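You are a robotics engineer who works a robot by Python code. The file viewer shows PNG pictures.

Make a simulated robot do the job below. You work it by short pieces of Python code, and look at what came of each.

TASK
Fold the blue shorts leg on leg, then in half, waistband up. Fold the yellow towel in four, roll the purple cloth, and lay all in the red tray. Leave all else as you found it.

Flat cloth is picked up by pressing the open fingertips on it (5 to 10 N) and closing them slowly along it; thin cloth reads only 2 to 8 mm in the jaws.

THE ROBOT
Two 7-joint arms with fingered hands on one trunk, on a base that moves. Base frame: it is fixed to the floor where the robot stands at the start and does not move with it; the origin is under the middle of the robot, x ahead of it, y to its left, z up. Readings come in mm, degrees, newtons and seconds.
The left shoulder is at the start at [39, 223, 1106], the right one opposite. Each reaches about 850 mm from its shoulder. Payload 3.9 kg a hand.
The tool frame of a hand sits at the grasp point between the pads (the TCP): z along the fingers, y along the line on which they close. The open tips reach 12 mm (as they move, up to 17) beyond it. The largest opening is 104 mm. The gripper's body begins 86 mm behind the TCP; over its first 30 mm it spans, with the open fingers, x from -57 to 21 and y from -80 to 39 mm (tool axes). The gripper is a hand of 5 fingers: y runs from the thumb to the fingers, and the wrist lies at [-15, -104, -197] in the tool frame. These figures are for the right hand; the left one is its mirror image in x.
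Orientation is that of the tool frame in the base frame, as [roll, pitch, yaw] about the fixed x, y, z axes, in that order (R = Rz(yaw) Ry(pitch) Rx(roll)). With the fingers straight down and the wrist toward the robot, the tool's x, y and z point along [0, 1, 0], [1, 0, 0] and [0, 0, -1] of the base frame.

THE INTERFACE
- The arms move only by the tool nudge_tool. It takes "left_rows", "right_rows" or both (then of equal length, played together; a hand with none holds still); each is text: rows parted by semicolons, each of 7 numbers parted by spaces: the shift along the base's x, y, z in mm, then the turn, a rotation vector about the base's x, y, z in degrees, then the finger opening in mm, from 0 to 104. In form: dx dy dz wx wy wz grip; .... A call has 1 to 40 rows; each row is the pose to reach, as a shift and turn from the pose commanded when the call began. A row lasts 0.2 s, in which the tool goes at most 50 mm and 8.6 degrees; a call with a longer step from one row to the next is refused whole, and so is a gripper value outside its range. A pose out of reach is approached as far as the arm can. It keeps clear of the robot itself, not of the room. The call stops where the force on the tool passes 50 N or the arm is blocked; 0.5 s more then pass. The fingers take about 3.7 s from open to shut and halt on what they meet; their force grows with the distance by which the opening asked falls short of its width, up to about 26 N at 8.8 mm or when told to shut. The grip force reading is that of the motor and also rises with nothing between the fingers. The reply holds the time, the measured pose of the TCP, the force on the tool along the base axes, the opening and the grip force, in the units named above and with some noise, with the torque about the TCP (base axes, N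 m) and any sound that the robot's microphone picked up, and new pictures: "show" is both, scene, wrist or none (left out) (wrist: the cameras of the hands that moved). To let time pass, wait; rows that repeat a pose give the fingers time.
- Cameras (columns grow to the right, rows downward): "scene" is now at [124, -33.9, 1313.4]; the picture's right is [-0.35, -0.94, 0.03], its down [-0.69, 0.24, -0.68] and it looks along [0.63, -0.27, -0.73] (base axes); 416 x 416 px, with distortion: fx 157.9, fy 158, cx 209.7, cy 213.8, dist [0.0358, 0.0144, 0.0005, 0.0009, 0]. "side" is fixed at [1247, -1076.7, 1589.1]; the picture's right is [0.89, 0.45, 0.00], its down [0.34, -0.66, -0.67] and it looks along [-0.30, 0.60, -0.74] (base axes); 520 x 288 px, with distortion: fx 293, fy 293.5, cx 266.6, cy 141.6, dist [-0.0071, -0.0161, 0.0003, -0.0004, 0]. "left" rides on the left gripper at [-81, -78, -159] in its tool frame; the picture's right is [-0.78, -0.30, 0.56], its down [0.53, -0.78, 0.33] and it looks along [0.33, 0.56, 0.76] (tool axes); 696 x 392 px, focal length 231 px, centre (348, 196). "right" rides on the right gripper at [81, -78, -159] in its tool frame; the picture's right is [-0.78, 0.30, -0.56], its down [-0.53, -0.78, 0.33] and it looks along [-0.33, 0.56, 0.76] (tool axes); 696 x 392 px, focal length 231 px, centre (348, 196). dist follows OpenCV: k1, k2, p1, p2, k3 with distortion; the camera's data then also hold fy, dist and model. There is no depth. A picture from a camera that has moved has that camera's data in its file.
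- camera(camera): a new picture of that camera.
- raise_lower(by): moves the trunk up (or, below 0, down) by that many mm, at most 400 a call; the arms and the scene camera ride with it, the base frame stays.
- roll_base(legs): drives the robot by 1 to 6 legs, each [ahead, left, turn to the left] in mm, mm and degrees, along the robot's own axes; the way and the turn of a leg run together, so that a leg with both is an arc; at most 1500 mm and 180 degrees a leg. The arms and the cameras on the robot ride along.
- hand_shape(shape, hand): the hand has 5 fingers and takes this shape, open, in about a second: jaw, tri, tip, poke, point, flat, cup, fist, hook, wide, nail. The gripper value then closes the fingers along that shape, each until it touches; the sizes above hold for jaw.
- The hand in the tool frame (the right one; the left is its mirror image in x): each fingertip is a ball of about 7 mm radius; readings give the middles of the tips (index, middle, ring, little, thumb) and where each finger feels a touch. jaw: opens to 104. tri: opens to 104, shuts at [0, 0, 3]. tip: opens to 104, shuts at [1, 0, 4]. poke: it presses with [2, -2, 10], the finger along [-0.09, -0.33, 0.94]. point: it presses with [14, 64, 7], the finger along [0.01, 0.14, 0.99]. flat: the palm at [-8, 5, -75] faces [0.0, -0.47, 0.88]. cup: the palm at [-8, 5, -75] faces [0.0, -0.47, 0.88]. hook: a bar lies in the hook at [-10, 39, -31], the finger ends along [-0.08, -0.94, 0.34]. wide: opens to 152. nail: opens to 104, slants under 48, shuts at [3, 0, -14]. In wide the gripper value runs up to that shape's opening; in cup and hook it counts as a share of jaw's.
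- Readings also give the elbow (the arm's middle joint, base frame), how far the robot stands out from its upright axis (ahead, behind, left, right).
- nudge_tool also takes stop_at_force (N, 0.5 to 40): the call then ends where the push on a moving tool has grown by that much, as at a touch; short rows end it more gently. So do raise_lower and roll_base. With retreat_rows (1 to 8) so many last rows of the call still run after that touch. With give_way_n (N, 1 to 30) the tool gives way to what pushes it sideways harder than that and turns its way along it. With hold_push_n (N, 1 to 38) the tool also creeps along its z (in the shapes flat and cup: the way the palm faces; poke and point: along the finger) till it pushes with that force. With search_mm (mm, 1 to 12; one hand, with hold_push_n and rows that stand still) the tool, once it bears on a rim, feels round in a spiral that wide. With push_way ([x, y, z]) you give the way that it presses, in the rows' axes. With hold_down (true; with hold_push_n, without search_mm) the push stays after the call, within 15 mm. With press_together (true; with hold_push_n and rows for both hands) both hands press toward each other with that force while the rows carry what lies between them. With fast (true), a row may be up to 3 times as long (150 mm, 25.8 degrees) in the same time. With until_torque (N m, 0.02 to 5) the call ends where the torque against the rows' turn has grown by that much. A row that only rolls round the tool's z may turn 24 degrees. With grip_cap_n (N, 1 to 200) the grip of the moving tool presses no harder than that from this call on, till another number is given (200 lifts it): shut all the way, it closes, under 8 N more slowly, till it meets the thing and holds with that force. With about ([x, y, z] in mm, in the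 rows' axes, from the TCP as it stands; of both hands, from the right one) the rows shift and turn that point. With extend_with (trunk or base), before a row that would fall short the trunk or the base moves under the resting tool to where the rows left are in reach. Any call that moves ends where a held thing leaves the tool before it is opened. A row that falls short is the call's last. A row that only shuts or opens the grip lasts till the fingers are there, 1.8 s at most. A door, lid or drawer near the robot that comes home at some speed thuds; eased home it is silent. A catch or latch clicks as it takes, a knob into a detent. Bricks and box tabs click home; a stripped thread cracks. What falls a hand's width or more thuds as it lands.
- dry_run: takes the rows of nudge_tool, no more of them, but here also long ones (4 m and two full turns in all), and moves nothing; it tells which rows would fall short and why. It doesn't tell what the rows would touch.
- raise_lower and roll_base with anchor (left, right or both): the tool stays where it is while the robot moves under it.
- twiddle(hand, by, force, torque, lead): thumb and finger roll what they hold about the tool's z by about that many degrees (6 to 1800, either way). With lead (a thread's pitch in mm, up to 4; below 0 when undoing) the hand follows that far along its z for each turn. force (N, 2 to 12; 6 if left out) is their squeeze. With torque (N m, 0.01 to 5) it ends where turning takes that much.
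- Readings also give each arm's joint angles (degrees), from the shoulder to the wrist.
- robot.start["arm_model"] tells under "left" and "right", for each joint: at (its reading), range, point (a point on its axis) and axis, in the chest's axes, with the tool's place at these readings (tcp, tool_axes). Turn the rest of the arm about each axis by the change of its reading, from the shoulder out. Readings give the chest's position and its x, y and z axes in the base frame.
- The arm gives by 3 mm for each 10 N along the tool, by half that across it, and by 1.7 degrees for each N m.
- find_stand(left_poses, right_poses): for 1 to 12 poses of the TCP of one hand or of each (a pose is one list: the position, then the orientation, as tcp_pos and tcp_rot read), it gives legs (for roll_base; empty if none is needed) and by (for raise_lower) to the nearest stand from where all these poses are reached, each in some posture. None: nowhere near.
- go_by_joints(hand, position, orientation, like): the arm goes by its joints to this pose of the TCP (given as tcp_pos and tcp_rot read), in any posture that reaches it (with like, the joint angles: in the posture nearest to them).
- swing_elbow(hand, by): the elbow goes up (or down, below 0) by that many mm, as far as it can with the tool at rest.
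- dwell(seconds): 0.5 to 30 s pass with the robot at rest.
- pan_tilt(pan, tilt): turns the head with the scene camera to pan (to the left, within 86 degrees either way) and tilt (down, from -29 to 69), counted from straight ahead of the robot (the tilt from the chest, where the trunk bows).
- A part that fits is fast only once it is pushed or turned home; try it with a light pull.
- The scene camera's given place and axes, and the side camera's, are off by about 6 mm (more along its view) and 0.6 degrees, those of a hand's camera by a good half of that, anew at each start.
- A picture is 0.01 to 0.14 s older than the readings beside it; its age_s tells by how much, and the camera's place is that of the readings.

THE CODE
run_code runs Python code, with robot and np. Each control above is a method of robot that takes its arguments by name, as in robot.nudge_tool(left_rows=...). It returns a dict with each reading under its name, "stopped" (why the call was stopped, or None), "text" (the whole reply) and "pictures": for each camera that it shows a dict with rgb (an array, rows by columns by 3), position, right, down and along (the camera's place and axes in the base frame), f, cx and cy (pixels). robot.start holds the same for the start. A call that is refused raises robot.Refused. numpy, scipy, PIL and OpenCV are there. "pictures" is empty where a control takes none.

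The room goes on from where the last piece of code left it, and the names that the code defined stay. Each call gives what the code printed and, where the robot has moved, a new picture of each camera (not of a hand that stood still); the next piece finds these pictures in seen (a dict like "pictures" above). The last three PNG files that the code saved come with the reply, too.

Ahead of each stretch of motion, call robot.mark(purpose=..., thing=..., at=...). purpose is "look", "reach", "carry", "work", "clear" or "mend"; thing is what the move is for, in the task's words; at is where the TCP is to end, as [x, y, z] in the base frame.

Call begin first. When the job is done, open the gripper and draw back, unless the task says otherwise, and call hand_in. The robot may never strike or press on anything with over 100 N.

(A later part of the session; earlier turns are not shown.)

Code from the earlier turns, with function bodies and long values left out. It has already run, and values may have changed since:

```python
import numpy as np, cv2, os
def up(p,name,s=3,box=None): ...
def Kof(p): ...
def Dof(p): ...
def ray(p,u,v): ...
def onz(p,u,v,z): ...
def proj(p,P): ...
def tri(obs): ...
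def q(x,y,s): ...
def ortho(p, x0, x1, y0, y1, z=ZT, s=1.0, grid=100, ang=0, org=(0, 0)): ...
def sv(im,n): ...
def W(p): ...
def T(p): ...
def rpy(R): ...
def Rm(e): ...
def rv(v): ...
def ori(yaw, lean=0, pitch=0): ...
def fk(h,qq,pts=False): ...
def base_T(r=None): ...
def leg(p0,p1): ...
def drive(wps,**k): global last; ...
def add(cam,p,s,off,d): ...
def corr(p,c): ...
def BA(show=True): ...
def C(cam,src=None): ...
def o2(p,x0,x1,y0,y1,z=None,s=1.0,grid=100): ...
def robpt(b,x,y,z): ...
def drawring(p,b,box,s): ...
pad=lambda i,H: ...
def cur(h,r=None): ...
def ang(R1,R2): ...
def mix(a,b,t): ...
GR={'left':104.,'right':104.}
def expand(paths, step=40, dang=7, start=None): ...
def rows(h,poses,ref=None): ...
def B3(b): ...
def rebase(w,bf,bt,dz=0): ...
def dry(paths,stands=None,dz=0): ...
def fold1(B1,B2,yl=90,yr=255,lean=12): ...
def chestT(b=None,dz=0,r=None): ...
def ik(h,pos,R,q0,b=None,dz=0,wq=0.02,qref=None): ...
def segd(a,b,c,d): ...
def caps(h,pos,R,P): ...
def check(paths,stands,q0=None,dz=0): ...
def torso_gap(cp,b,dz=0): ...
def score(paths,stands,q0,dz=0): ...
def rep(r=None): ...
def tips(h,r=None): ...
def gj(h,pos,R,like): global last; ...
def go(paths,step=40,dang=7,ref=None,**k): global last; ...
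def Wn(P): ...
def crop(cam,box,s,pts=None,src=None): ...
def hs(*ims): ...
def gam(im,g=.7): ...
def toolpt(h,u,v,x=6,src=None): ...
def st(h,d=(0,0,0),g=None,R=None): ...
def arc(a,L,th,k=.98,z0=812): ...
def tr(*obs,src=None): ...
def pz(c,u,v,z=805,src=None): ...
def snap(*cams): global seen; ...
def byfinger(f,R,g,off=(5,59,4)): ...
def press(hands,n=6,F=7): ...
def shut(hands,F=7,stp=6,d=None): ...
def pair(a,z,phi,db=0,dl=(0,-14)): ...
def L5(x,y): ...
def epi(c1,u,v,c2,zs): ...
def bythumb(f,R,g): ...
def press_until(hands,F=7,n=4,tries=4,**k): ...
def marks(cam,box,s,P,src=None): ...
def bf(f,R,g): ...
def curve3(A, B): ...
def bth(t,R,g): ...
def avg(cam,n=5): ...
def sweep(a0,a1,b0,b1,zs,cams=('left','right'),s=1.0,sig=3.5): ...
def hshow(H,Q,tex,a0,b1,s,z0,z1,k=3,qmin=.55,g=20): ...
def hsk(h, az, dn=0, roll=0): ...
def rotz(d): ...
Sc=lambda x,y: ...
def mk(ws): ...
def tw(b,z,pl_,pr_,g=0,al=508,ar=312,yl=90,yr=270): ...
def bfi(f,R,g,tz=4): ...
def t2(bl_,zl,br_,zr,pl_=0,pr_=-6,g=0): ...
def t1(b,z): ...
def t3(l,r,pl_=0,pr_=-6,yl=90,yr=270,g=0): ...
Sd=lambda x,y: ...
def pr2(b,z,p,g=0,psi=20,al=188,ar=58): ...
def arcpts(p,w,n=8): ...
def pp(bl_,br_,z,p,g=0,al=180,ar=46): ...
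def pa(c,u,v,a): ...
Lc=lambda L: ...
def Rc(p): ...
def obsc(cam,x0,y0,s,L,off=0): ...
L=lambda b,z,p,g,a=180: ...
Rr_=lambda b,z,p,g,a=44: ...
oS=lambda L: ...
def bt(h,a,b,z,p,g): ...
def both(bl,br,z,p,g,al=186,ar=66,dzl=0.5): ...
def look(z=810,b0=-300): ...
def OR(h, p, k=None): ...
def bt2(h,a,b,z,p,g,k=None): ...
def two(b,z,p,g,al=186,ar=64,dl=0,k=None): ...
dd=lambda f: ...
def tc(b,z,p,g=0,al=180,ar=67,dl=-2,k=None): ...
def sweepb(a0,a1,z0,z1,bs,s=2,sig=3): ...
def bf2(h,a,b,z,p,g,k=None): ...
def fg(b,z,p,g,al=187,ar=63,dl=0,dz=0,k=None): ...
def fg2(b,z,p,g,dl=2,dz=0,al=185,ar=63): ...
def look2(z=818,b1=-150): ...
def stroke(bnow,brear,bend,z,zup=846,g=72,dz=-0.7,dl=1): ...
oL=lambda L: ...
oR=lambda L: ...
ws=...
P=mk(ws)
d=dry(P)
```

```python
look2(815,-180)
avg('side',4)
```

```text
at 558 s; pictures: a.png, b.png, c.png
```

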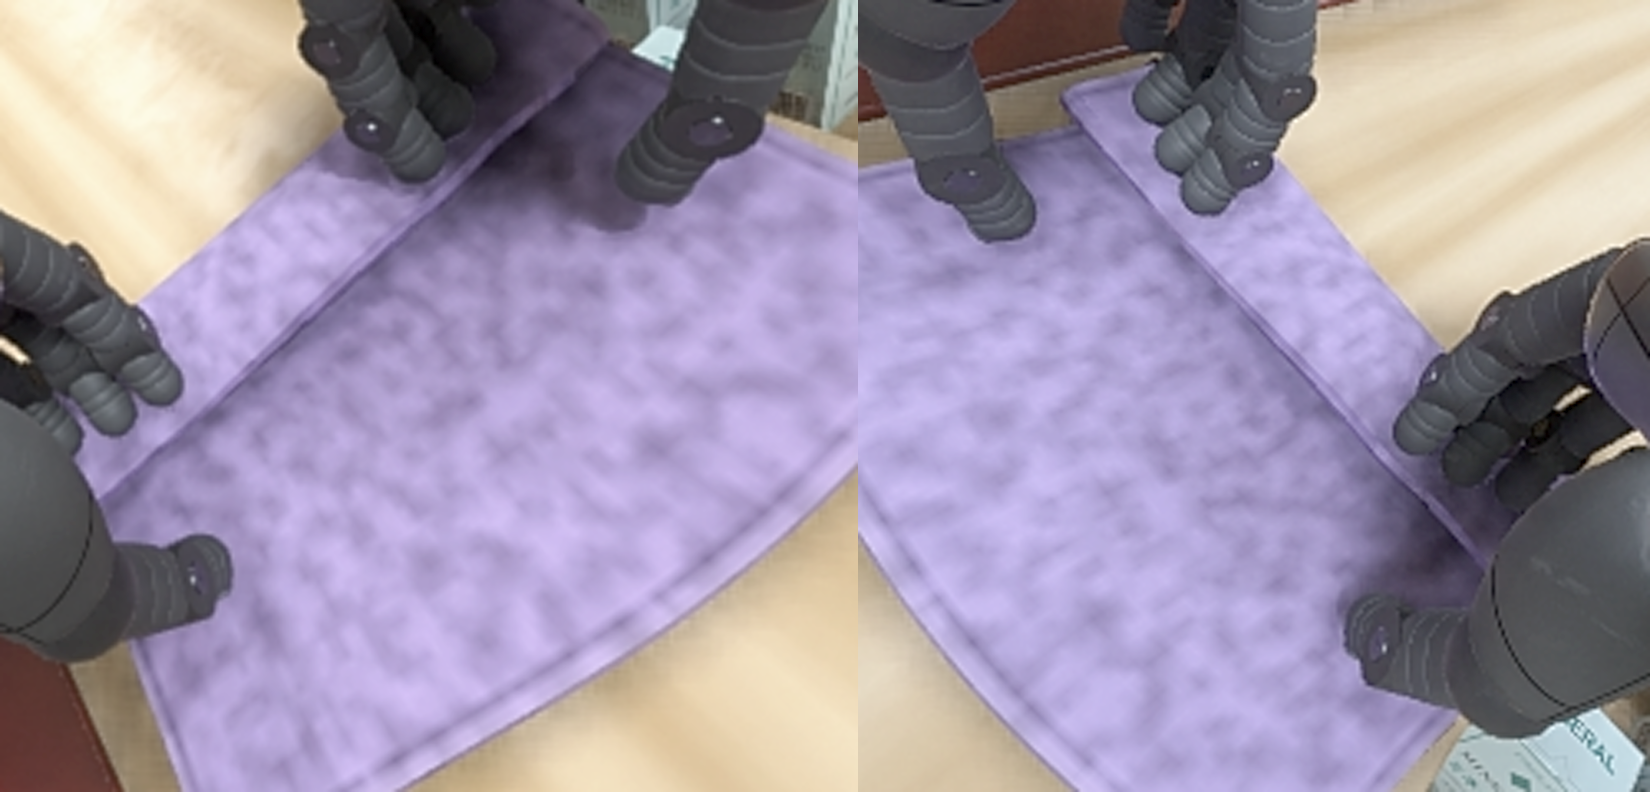

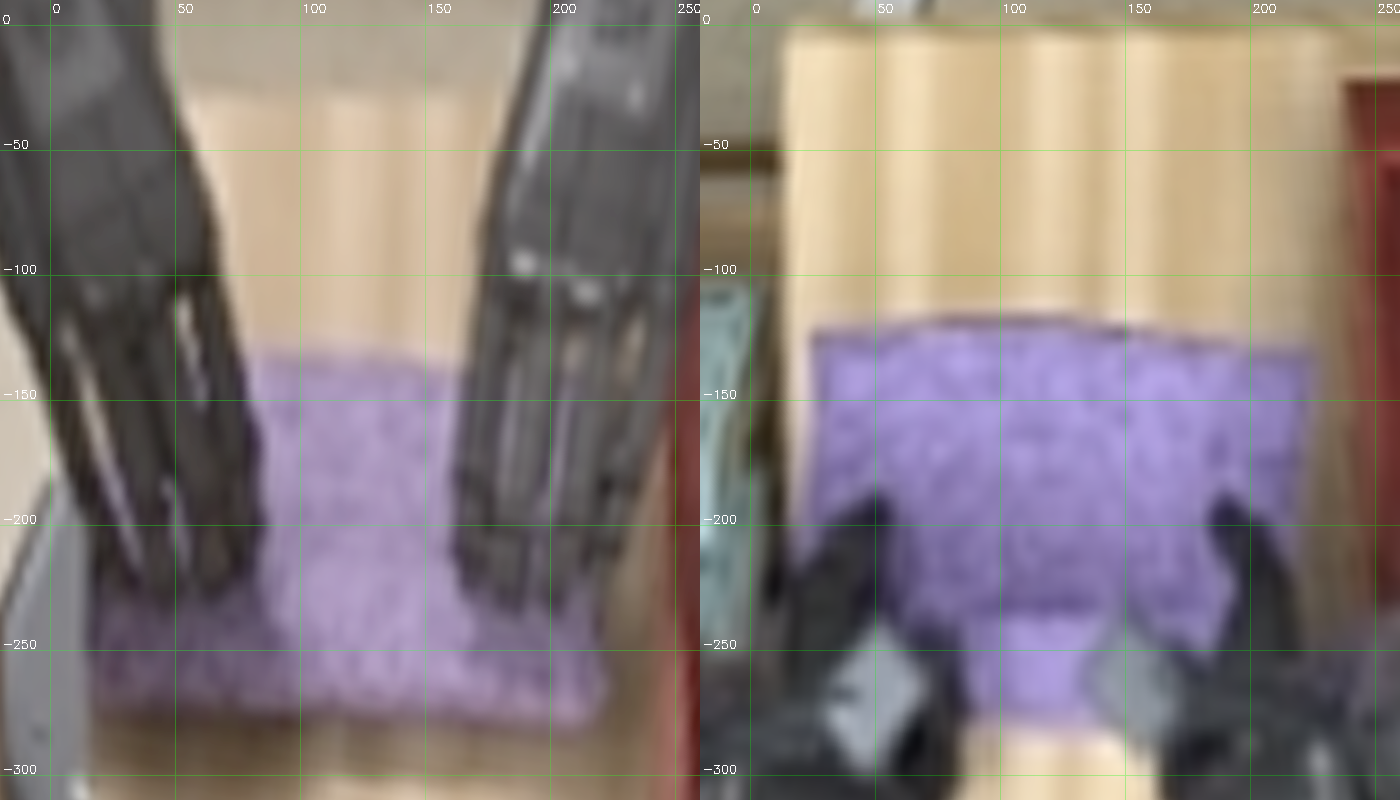

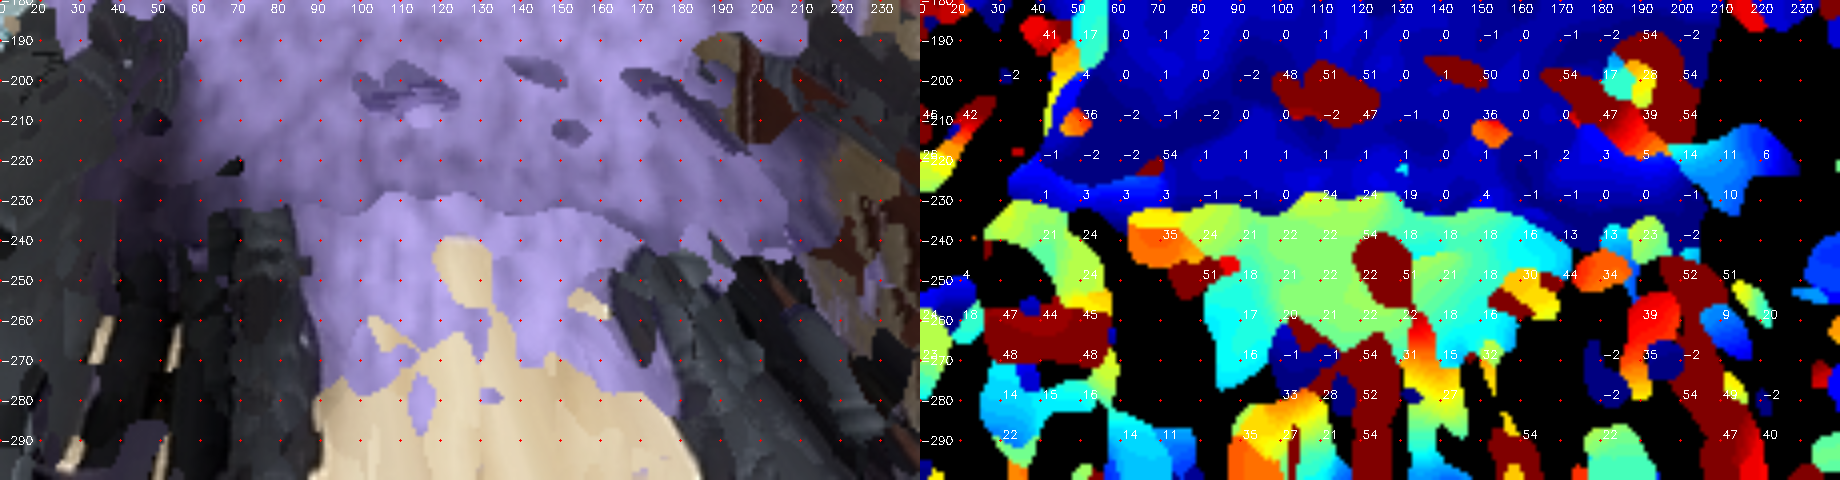

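```python
def ser(h,b,z,p=-9,g=15,k=.85,a=None):
    a=a if a is not None else (186 if h=='left' else 60)
    return bt2(h,a,b,z,p,g,k)
def tipsof(h,w):
    p,R,g=w; sx=-1 if h=='right' else 1
    loc=np.array([[-6*sx,g/2+7,3.8],[11*sx,g/2+7,4.3],[27.3*sx,g/2+8,0],[42*sx,g/2+9,-13],[0,-g/2-7.5,3.2]])
    return (loc@R.T+p).round(1)
def camp(h,w):
    p,R,g=w; return p+R@np.array([-81 if h=='left' else 81,-78,-159.])
for p in (-5,-9):
  for h in ('left','right'):
    w=ser(h,-290,820,p); print(h,p,w[0].round(1),'\n',tipsof(h,w),camp(h,w).round())
print(tipsof('left',(cur('left')[0],cur('left')[1],33.7)))
for h in ('left','right'): print(camp(h,(*cur(h),30)).round())
P={'left':[ser('left',-190,845,g=30),ser('left',-240,850),ser('left',-290,846),ser('left',-296,820)],
   'right':[ser('right',-190,845,g=30),ser('right',-240,850),ser('right',-285,846),ser('right',-290,820)]}
print(dry(P))
```

```text
left -5 [ 182.2 -304.2  824.5] 
 [[ 171.9 -316.5  822.7]
 [ 188.  -321.4  820.2]
 [ 203.8 -326.9  822.6]
 [ 219.3 -331.5  833.8]
 [ 186.  -290.   820. ]] [ 149. -198.  985.]
right -5 [  64.7 -303.9  824.4] 
 [[  76.1 -315.3  823. ]
 [  60.7 -321.5  819.5]
 [  45.3 -328.3  820.9]
 [  29.6 -334.4  831.1]
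 [  60.  -290.   820. ]] [  80. -199.  988.]
left -9 [ 182.4 -303.9  825.5] 
 [[ 172.2 -316.4  824.7]
 [ 188.3 -321.3  822.2]
 [ 204.2 -326.5  824.6]
 [ 219.9 -330.2  835.8]
 [ 186.  -290.   820. ]] [ 152. -188.  979.]
right -9 [  64.4 -303.7  825.4] 
 [[  75.7 -315.2  825. ]
 [  60.3 -321.5  821.5]
 [  44.8 -328.   823. ]
 [  28.8 -333.3  833.2]
 [  60.  -290.   820. ]] [  77. -189.  982.]
[[ 170.7 -234.5  827.3]
 [ 186.8 -239.4  825.3]
 [ 202.7 -244.6  828.1]
 [ 218.  -248.5  839.7]
 [ 189.7 -190.2  821.3]]
[ 147. -100.  982.]
[ 77. -97. 986.]
every row is in reach
at 558 s; pictures: scene, side
```

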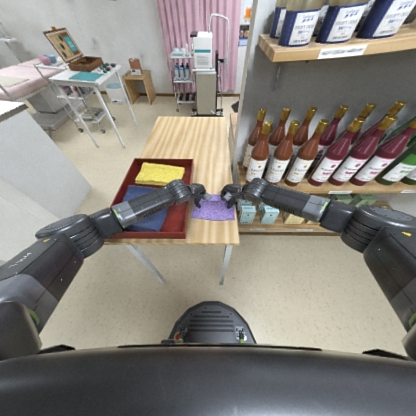

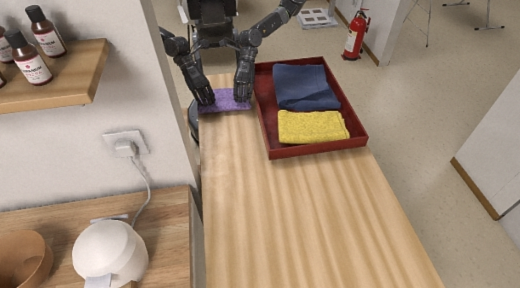

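```python
pl,Rl=cur('left');pr,Rr=cur('right')
L0=(pl,Rl,GR['left']);R0=(pr,Rr,GR['right'])
def up(w,dz,db=0,g=None): return (w[0]+np.array([0,db,dz]),w[1],w[2] if g is None else g)
Lw=[up(L0,14,0),ser('left',-202,846,g=30),ser('left',-232,850,g=23),ser('left',-265,850,g=17),ser('left',-291,845),ser('left',-298,832),ser('left',-296,820)]
Rw=[up(R0,14,0),ser('right',-198,846,g=30),ser('right',-227,850,g=23),ser('right',-259,850,g=17),ser('right',-285,845),ser('right',-292,832),ser('right',-290,820)]
P={'left':Lw+[Lw[-1]]*6,'right':[R0]*6+Rw}
d=dry(P);print(d)
if 'every row' in d:
    robot.mark(purpose='reach',thing='purple cloth',at=W(Lw[-1][0]).tolist())
    go(P);rep();print(tips('left'));print(tips('right'))
    look2(815,-180)
```

```text
every row is in reach
t 560.9 stopped: None base [119.9 378.2 -88.9] chest z 1216.1
left [ 182.3 -310.6  825.5] y [-0.28 -0.95  0.16] z [-0.16 -0.11 -0.98] F [0.4 0.1 0.3] w 15.2 gf 0.0 q [64, 10, -74, 41, 58, -31, 19]
right [  64.  -303.7  824.9] y [ 0.34 -0.93  0.15] z [ 0.22 -0.08 -0.97] F [-0.5  0.5  0.3] w 15.9 gf 0.1 q [67, 15, -82, 44, 73, -27, 13]
  * left joints allow a turn about the tool's z of : [0.0, -60.0]
  * right joints allow a turn about the tool's z of : [0.0, 0.0]
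[[ 171.3 -324.   824.9]
 [ 188.  -327.7  822.5]
 [ 204.5 -333.5  824.2]
 [ 221.3 -338.2  835.3]
 [ 186.2 -295.5  819.7]]
[[  74.5 -314.   824.1]
 [  58.7 -322.4  820.8]
 [  44.5 -328.5  822.1]
 [  27.5 -333.7  831.3]
 [  59.4 -291.2  821.4]]
at 561 s; pictures: scene, right, left, side, a.png, b.png, c.png
```

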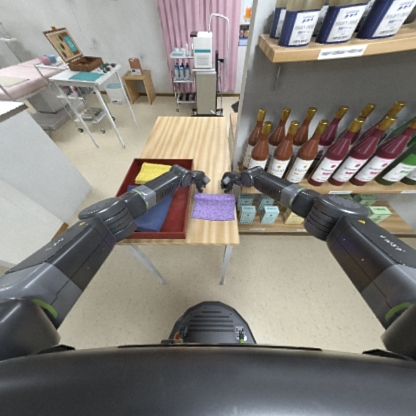

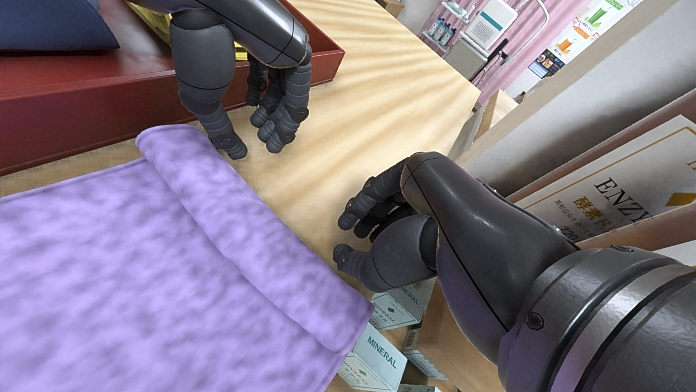

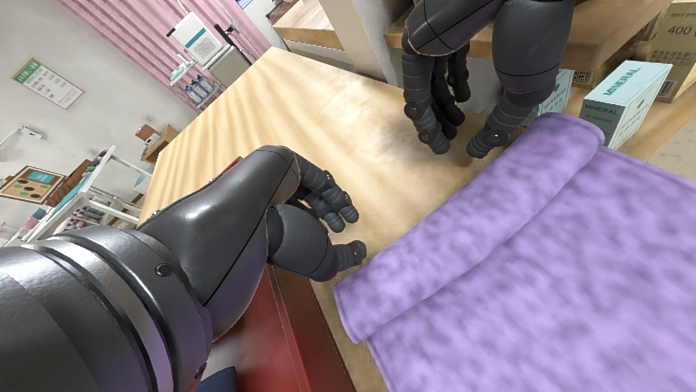

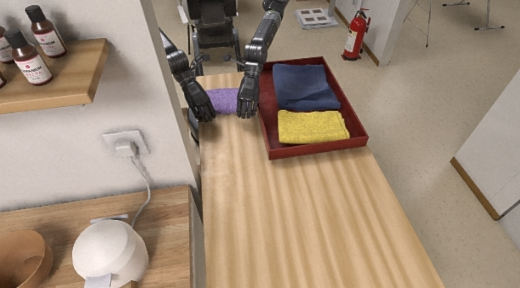

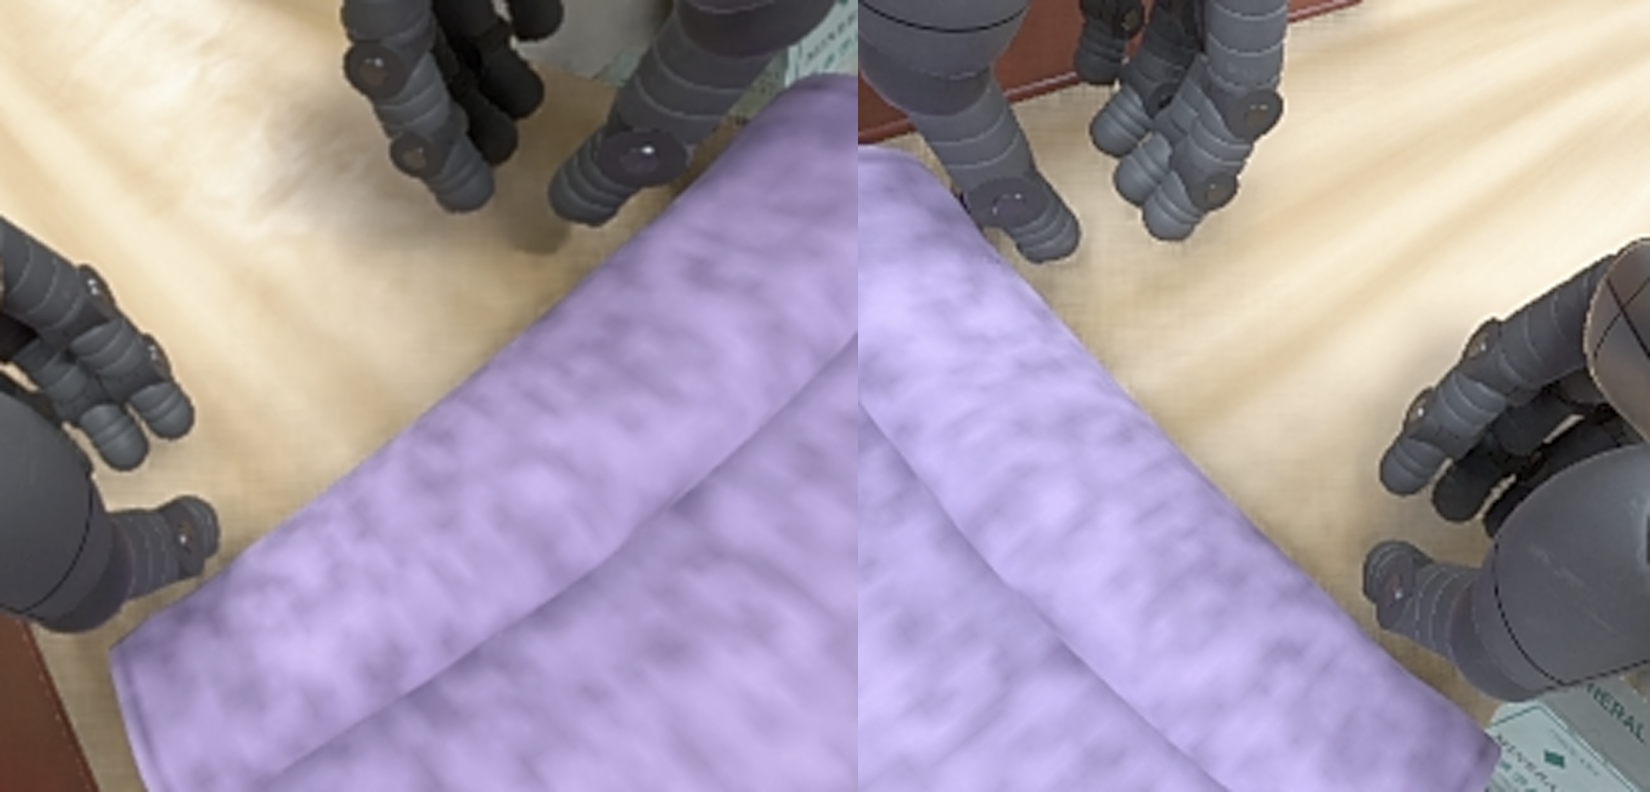

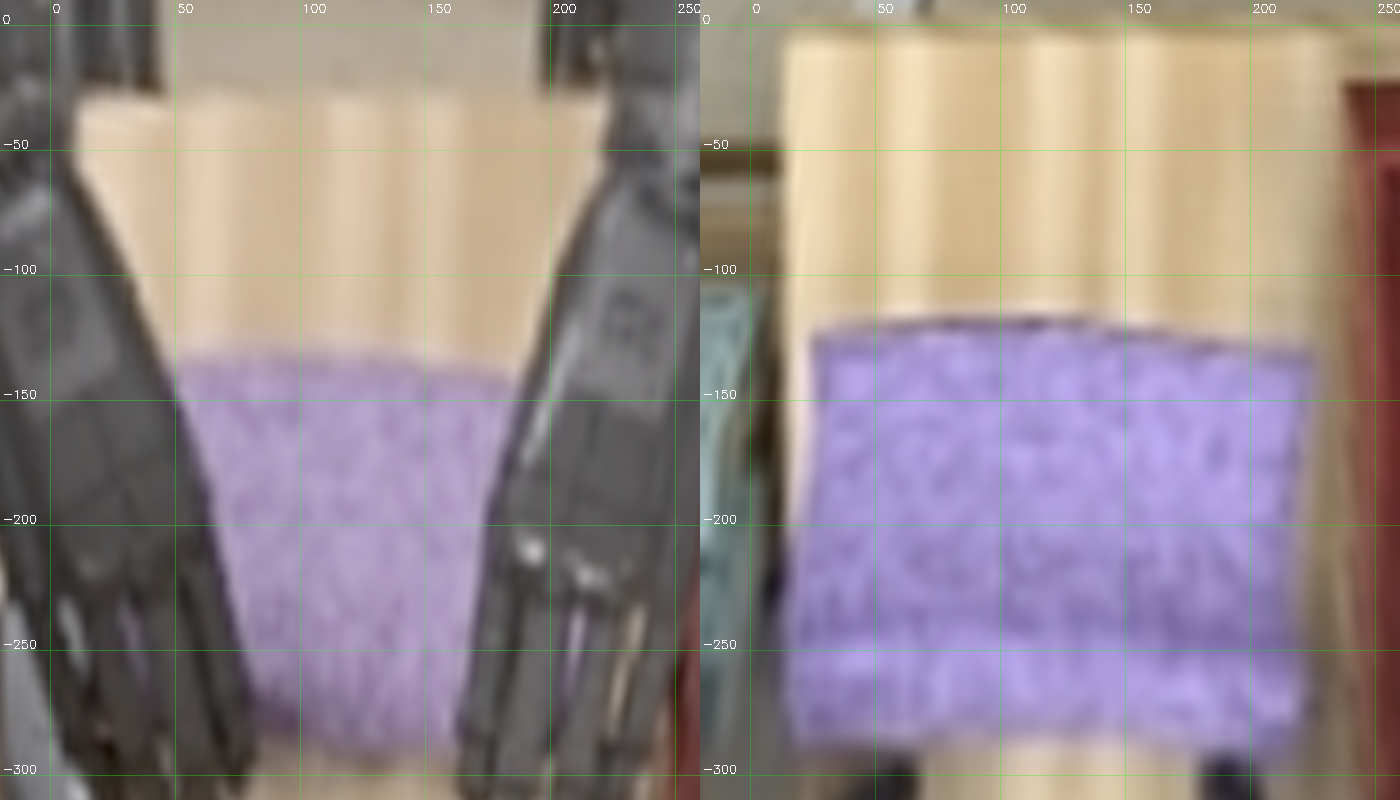

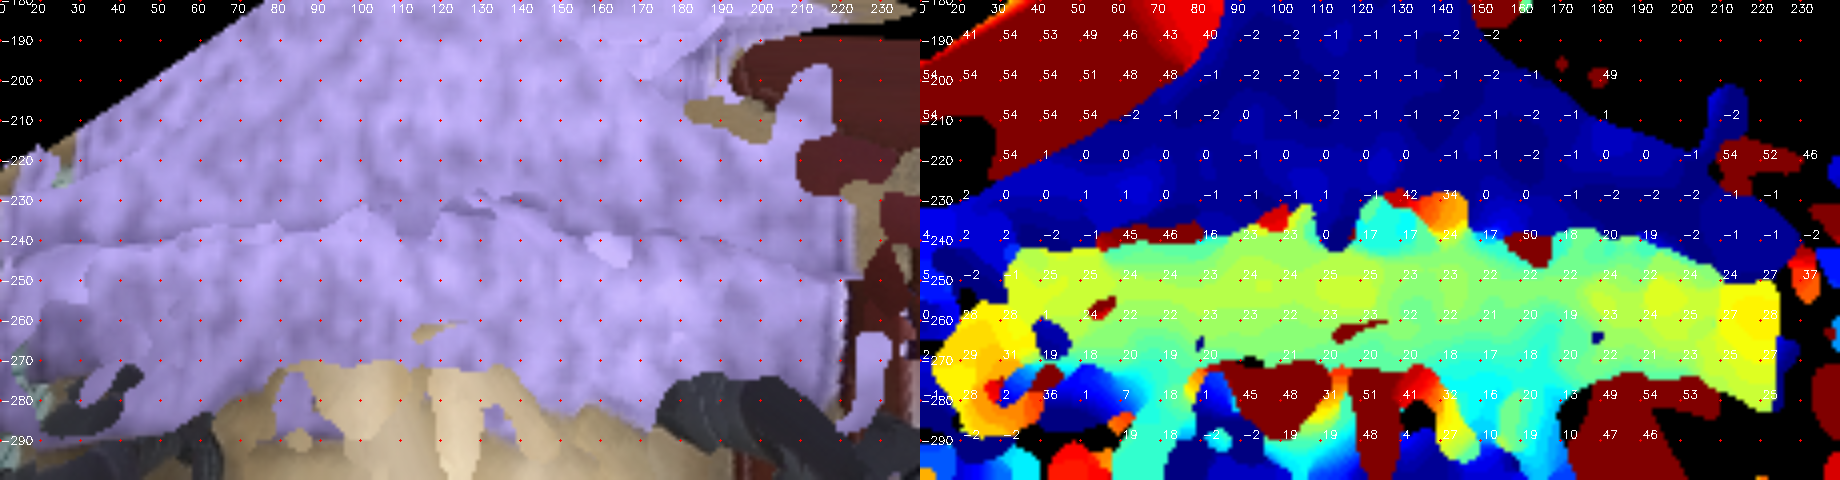

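```python
def sr(b,z,p=-9,dl=-4,dz=0,g=15): return (ser('left',b+dl,z+dz,p,g),ser('right',b,z-1,p,g))
ws=[sr(-284,822),sr(-276,824),sr(-267,825),sr(-257,825),sr(-247,825),sr(-237,825)]
P=mk(ws);d=dry(P);print(d)
if 'every row' in d:
    robot.mark(purpose='work',thing='purple cloth',at=W(ws[-1][0][0]).tolist())
    go(P);rep();print(tips('left'));print(tips('right'))
    look2(815,-170)
```

```text
every row is in reach
t 562.6 stopped: None base [119.9 378.2 -88.9] chest z 1214.8
left [ 182.5 -254.5  830.6] y [-0.27 -0.95  0.15] z [-0.15 -0.11 -0.98] F [ 0.2 -0.1  0.5] w 14.8 gf 0.1 q [61, 20, -76, 66, 41, -39, 41]
right [  64.6 -250.8  829.7] y [ 0.34 -0.93  0.15] z [ 0.22 -0.08 -0.97] F [0.3 0.3 0.3] w 15.5 gf 0.0 q [66, 25, -85, 67, 52, -31, 39]
  * left joints allow a turn about the tool's z of : [10.0, -90.0]
  * right joints allow a turn about the tool's z of : [100.0, 0.0]
[[ 171.7 -268.   829.9]
 [ 188.4 -271.4  827.7]
 [ 205.  -277.1  829.4]
 [ 221.7 -281.6  840.7]
 [ 186.3 -239.3  824.9]]
[[  76.  -263.2  829.4]
 [  61.6 -269.3  826.8]
 [  45.1 -275.5  826.9]
 [  28.1 -280.7  836.1]
 [  61.  -237.3  824.7]]
at 563 s; pictures: scene, right, left, side, a.png, b.png, c.png
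```

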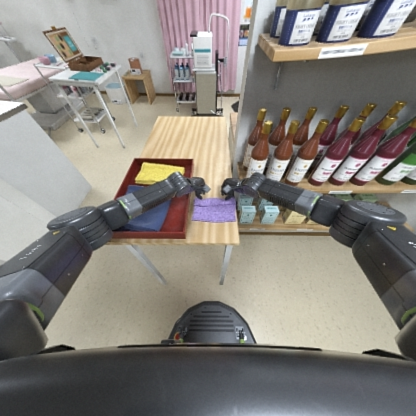

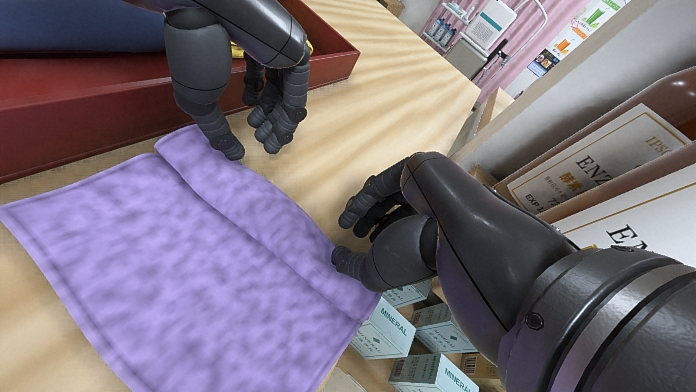

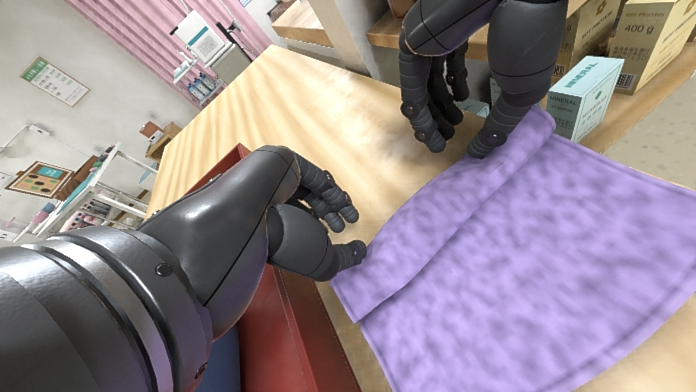

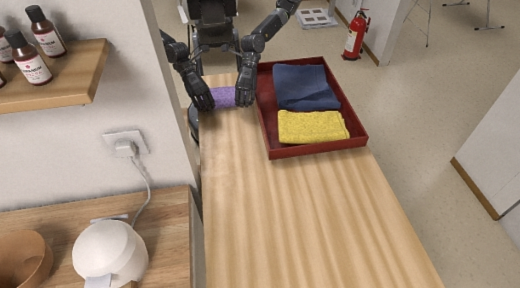

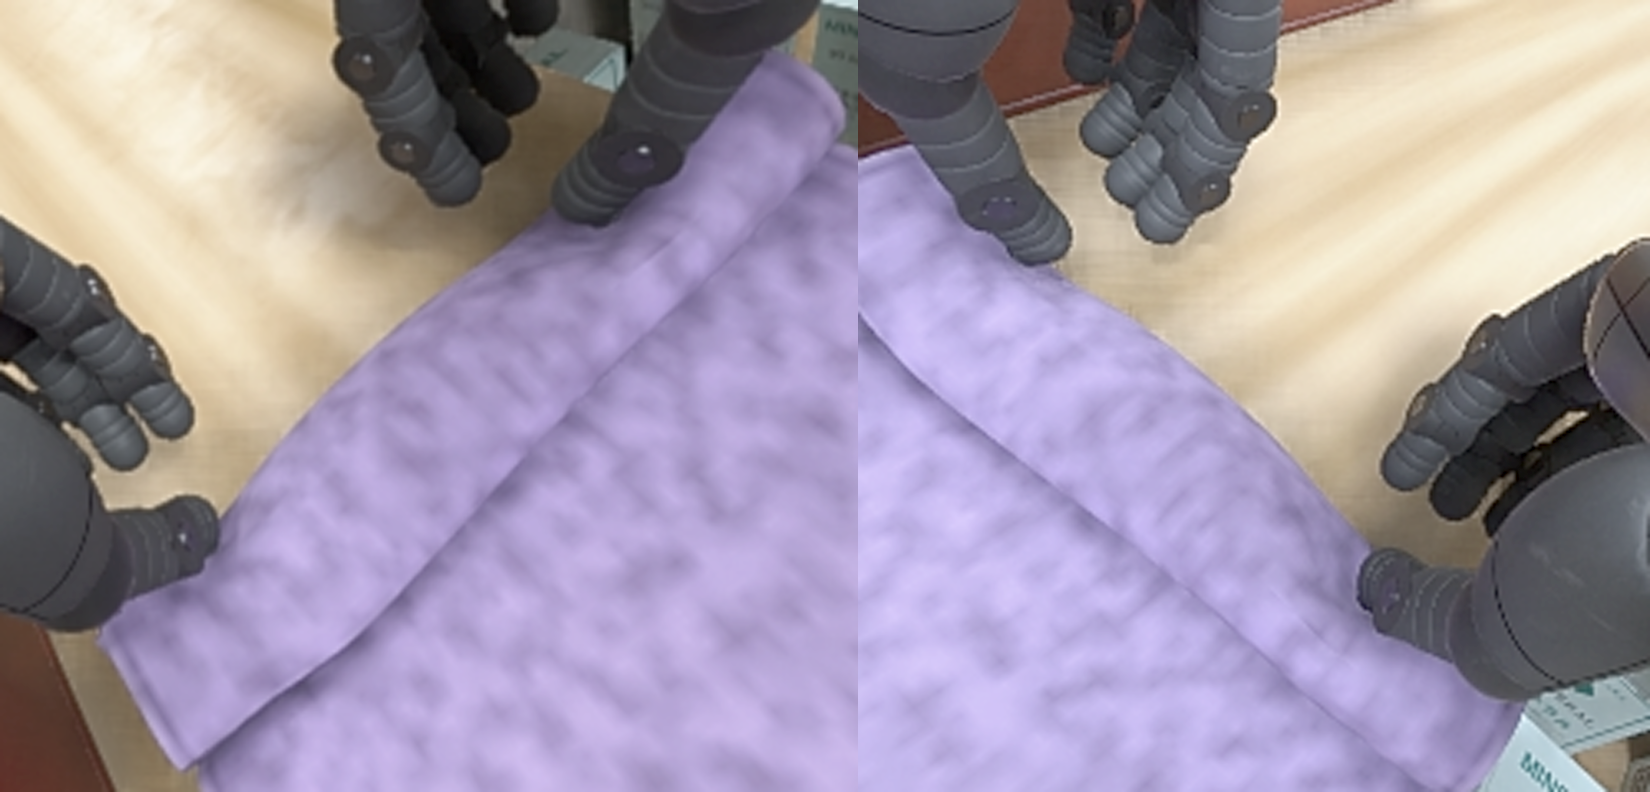

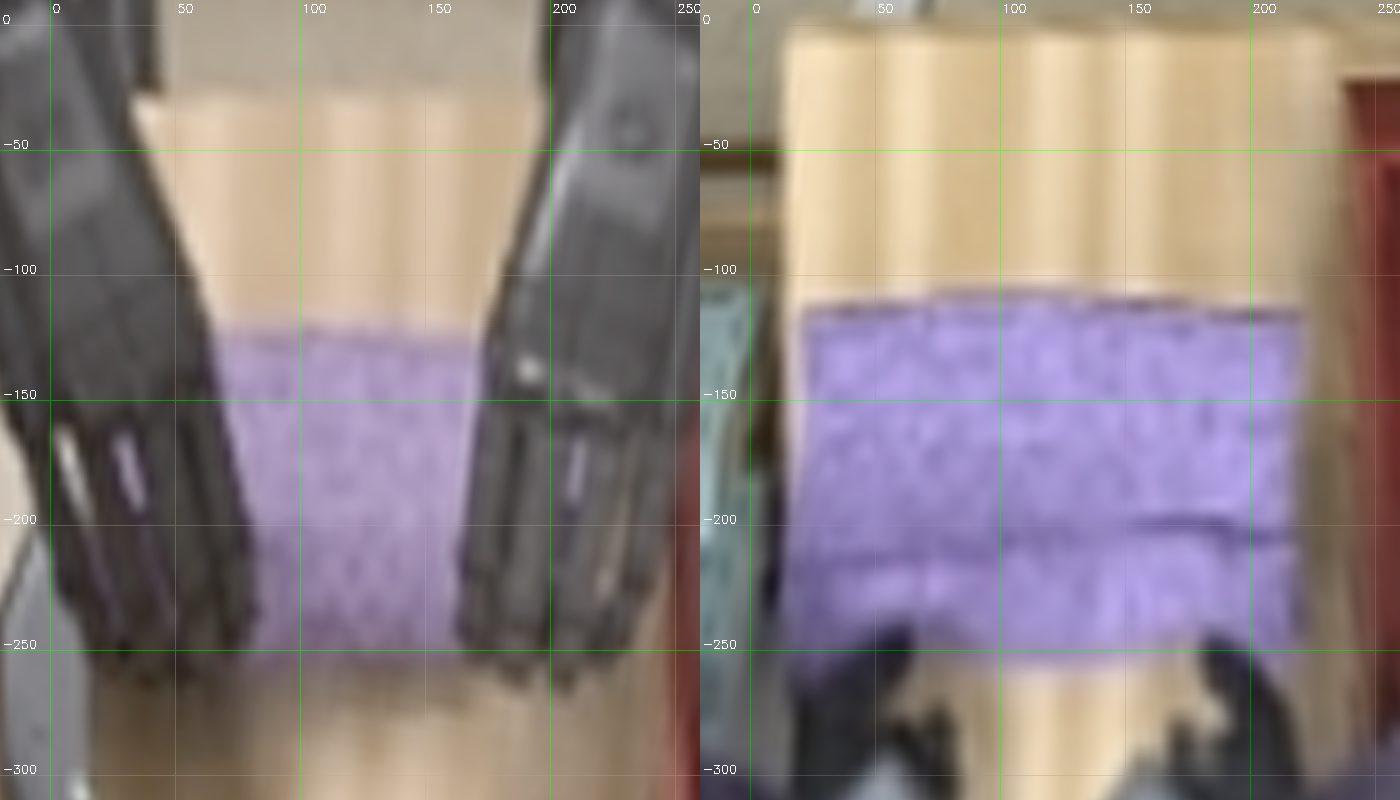

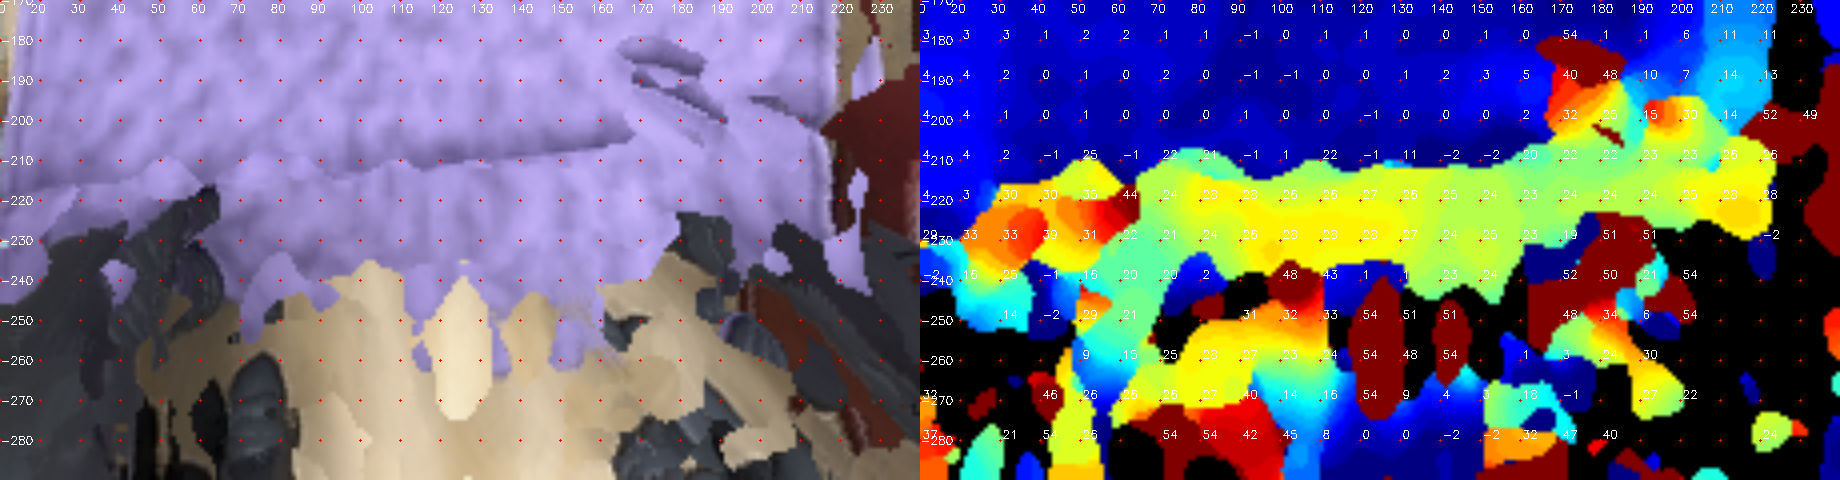

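```python
ws=[sr(-230,827.5,-7,dl=-1),sr(-221,829,-5,dl=-1),sr(-211,829.5,-3,dl=-1),sr(-201,829.5,-3,dl=-1)]
for h,w in zip(('left','right'),ws[-1]): print(tipsof(h,w))
P=mk(ws);d=dry(P);print(d)
if 'every row' in d:
    robot.mark(purpose='work',thing='purple cloth',at=W(ws[-1][0][0]).tolist())
    go(P);rep();print(tips('left'));print(tips('right'))
    look2(815,-140)
```

```text
[[ 171.8 -228.5  831.1]
 [ 187.9 -233.4  828.6]
 [ 203.6 -239.1  831. ]
 [ 219.  -244.1  842.2]
 [ 186.  -202.   829.5]]
[[  76.3 -226.3  830.5]
 [  60.8 -232.5  827. ]
 [  45.5 -239.4  828.4]
 [  30.1 -245.9  838.6]
 [  60.  -201.   828.5]]
every row is in reach
t 564.0 stopped: None base [119.9 378.2 -88.9] chest z 1214.8
left [ 182.  -216.   833.5] y [-0.29 -0.96  0.05] z [-0.13 -0.02 -0.99] F [0.5 0.1 0.3] w 14.8 gf 0.1 q [61, 24, -76, 74, 44, -47, 42]
right [  65.2 -214.3  832.6] y [ 0.37 -0.93  0.05] z [ 0.18  0.01 -0.98] F [-0.2  0.1  0.2] w 15.5 gf 0.0 q [66, 28, -86, 74, 54, -38, 40]
  * left joints allow a turn about the tool's z of : [70.0, -100.0]
  * right joints allow a turn about the tool's z of : [110.0, -10.0]
[[ 171.  -229.2  831.3]
 [ 187.6 -232.7  829.1]
 [ 204.1 -238.9  830.6]
 [ 220.5 -244.8  841.7]
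 [ 186.2 -200.5  829.4]]
[[  76.9 -226.3  830.7]
 [  62.6 -232.5  828.1]
 [  46.2 -239.2  828.3]
 [  29.7 -245.6  837.7]
 [  61.1 -200.5  829. ]]
at 564 s; pictures: scene, right, left, side, a.png, b.png, c.png
```

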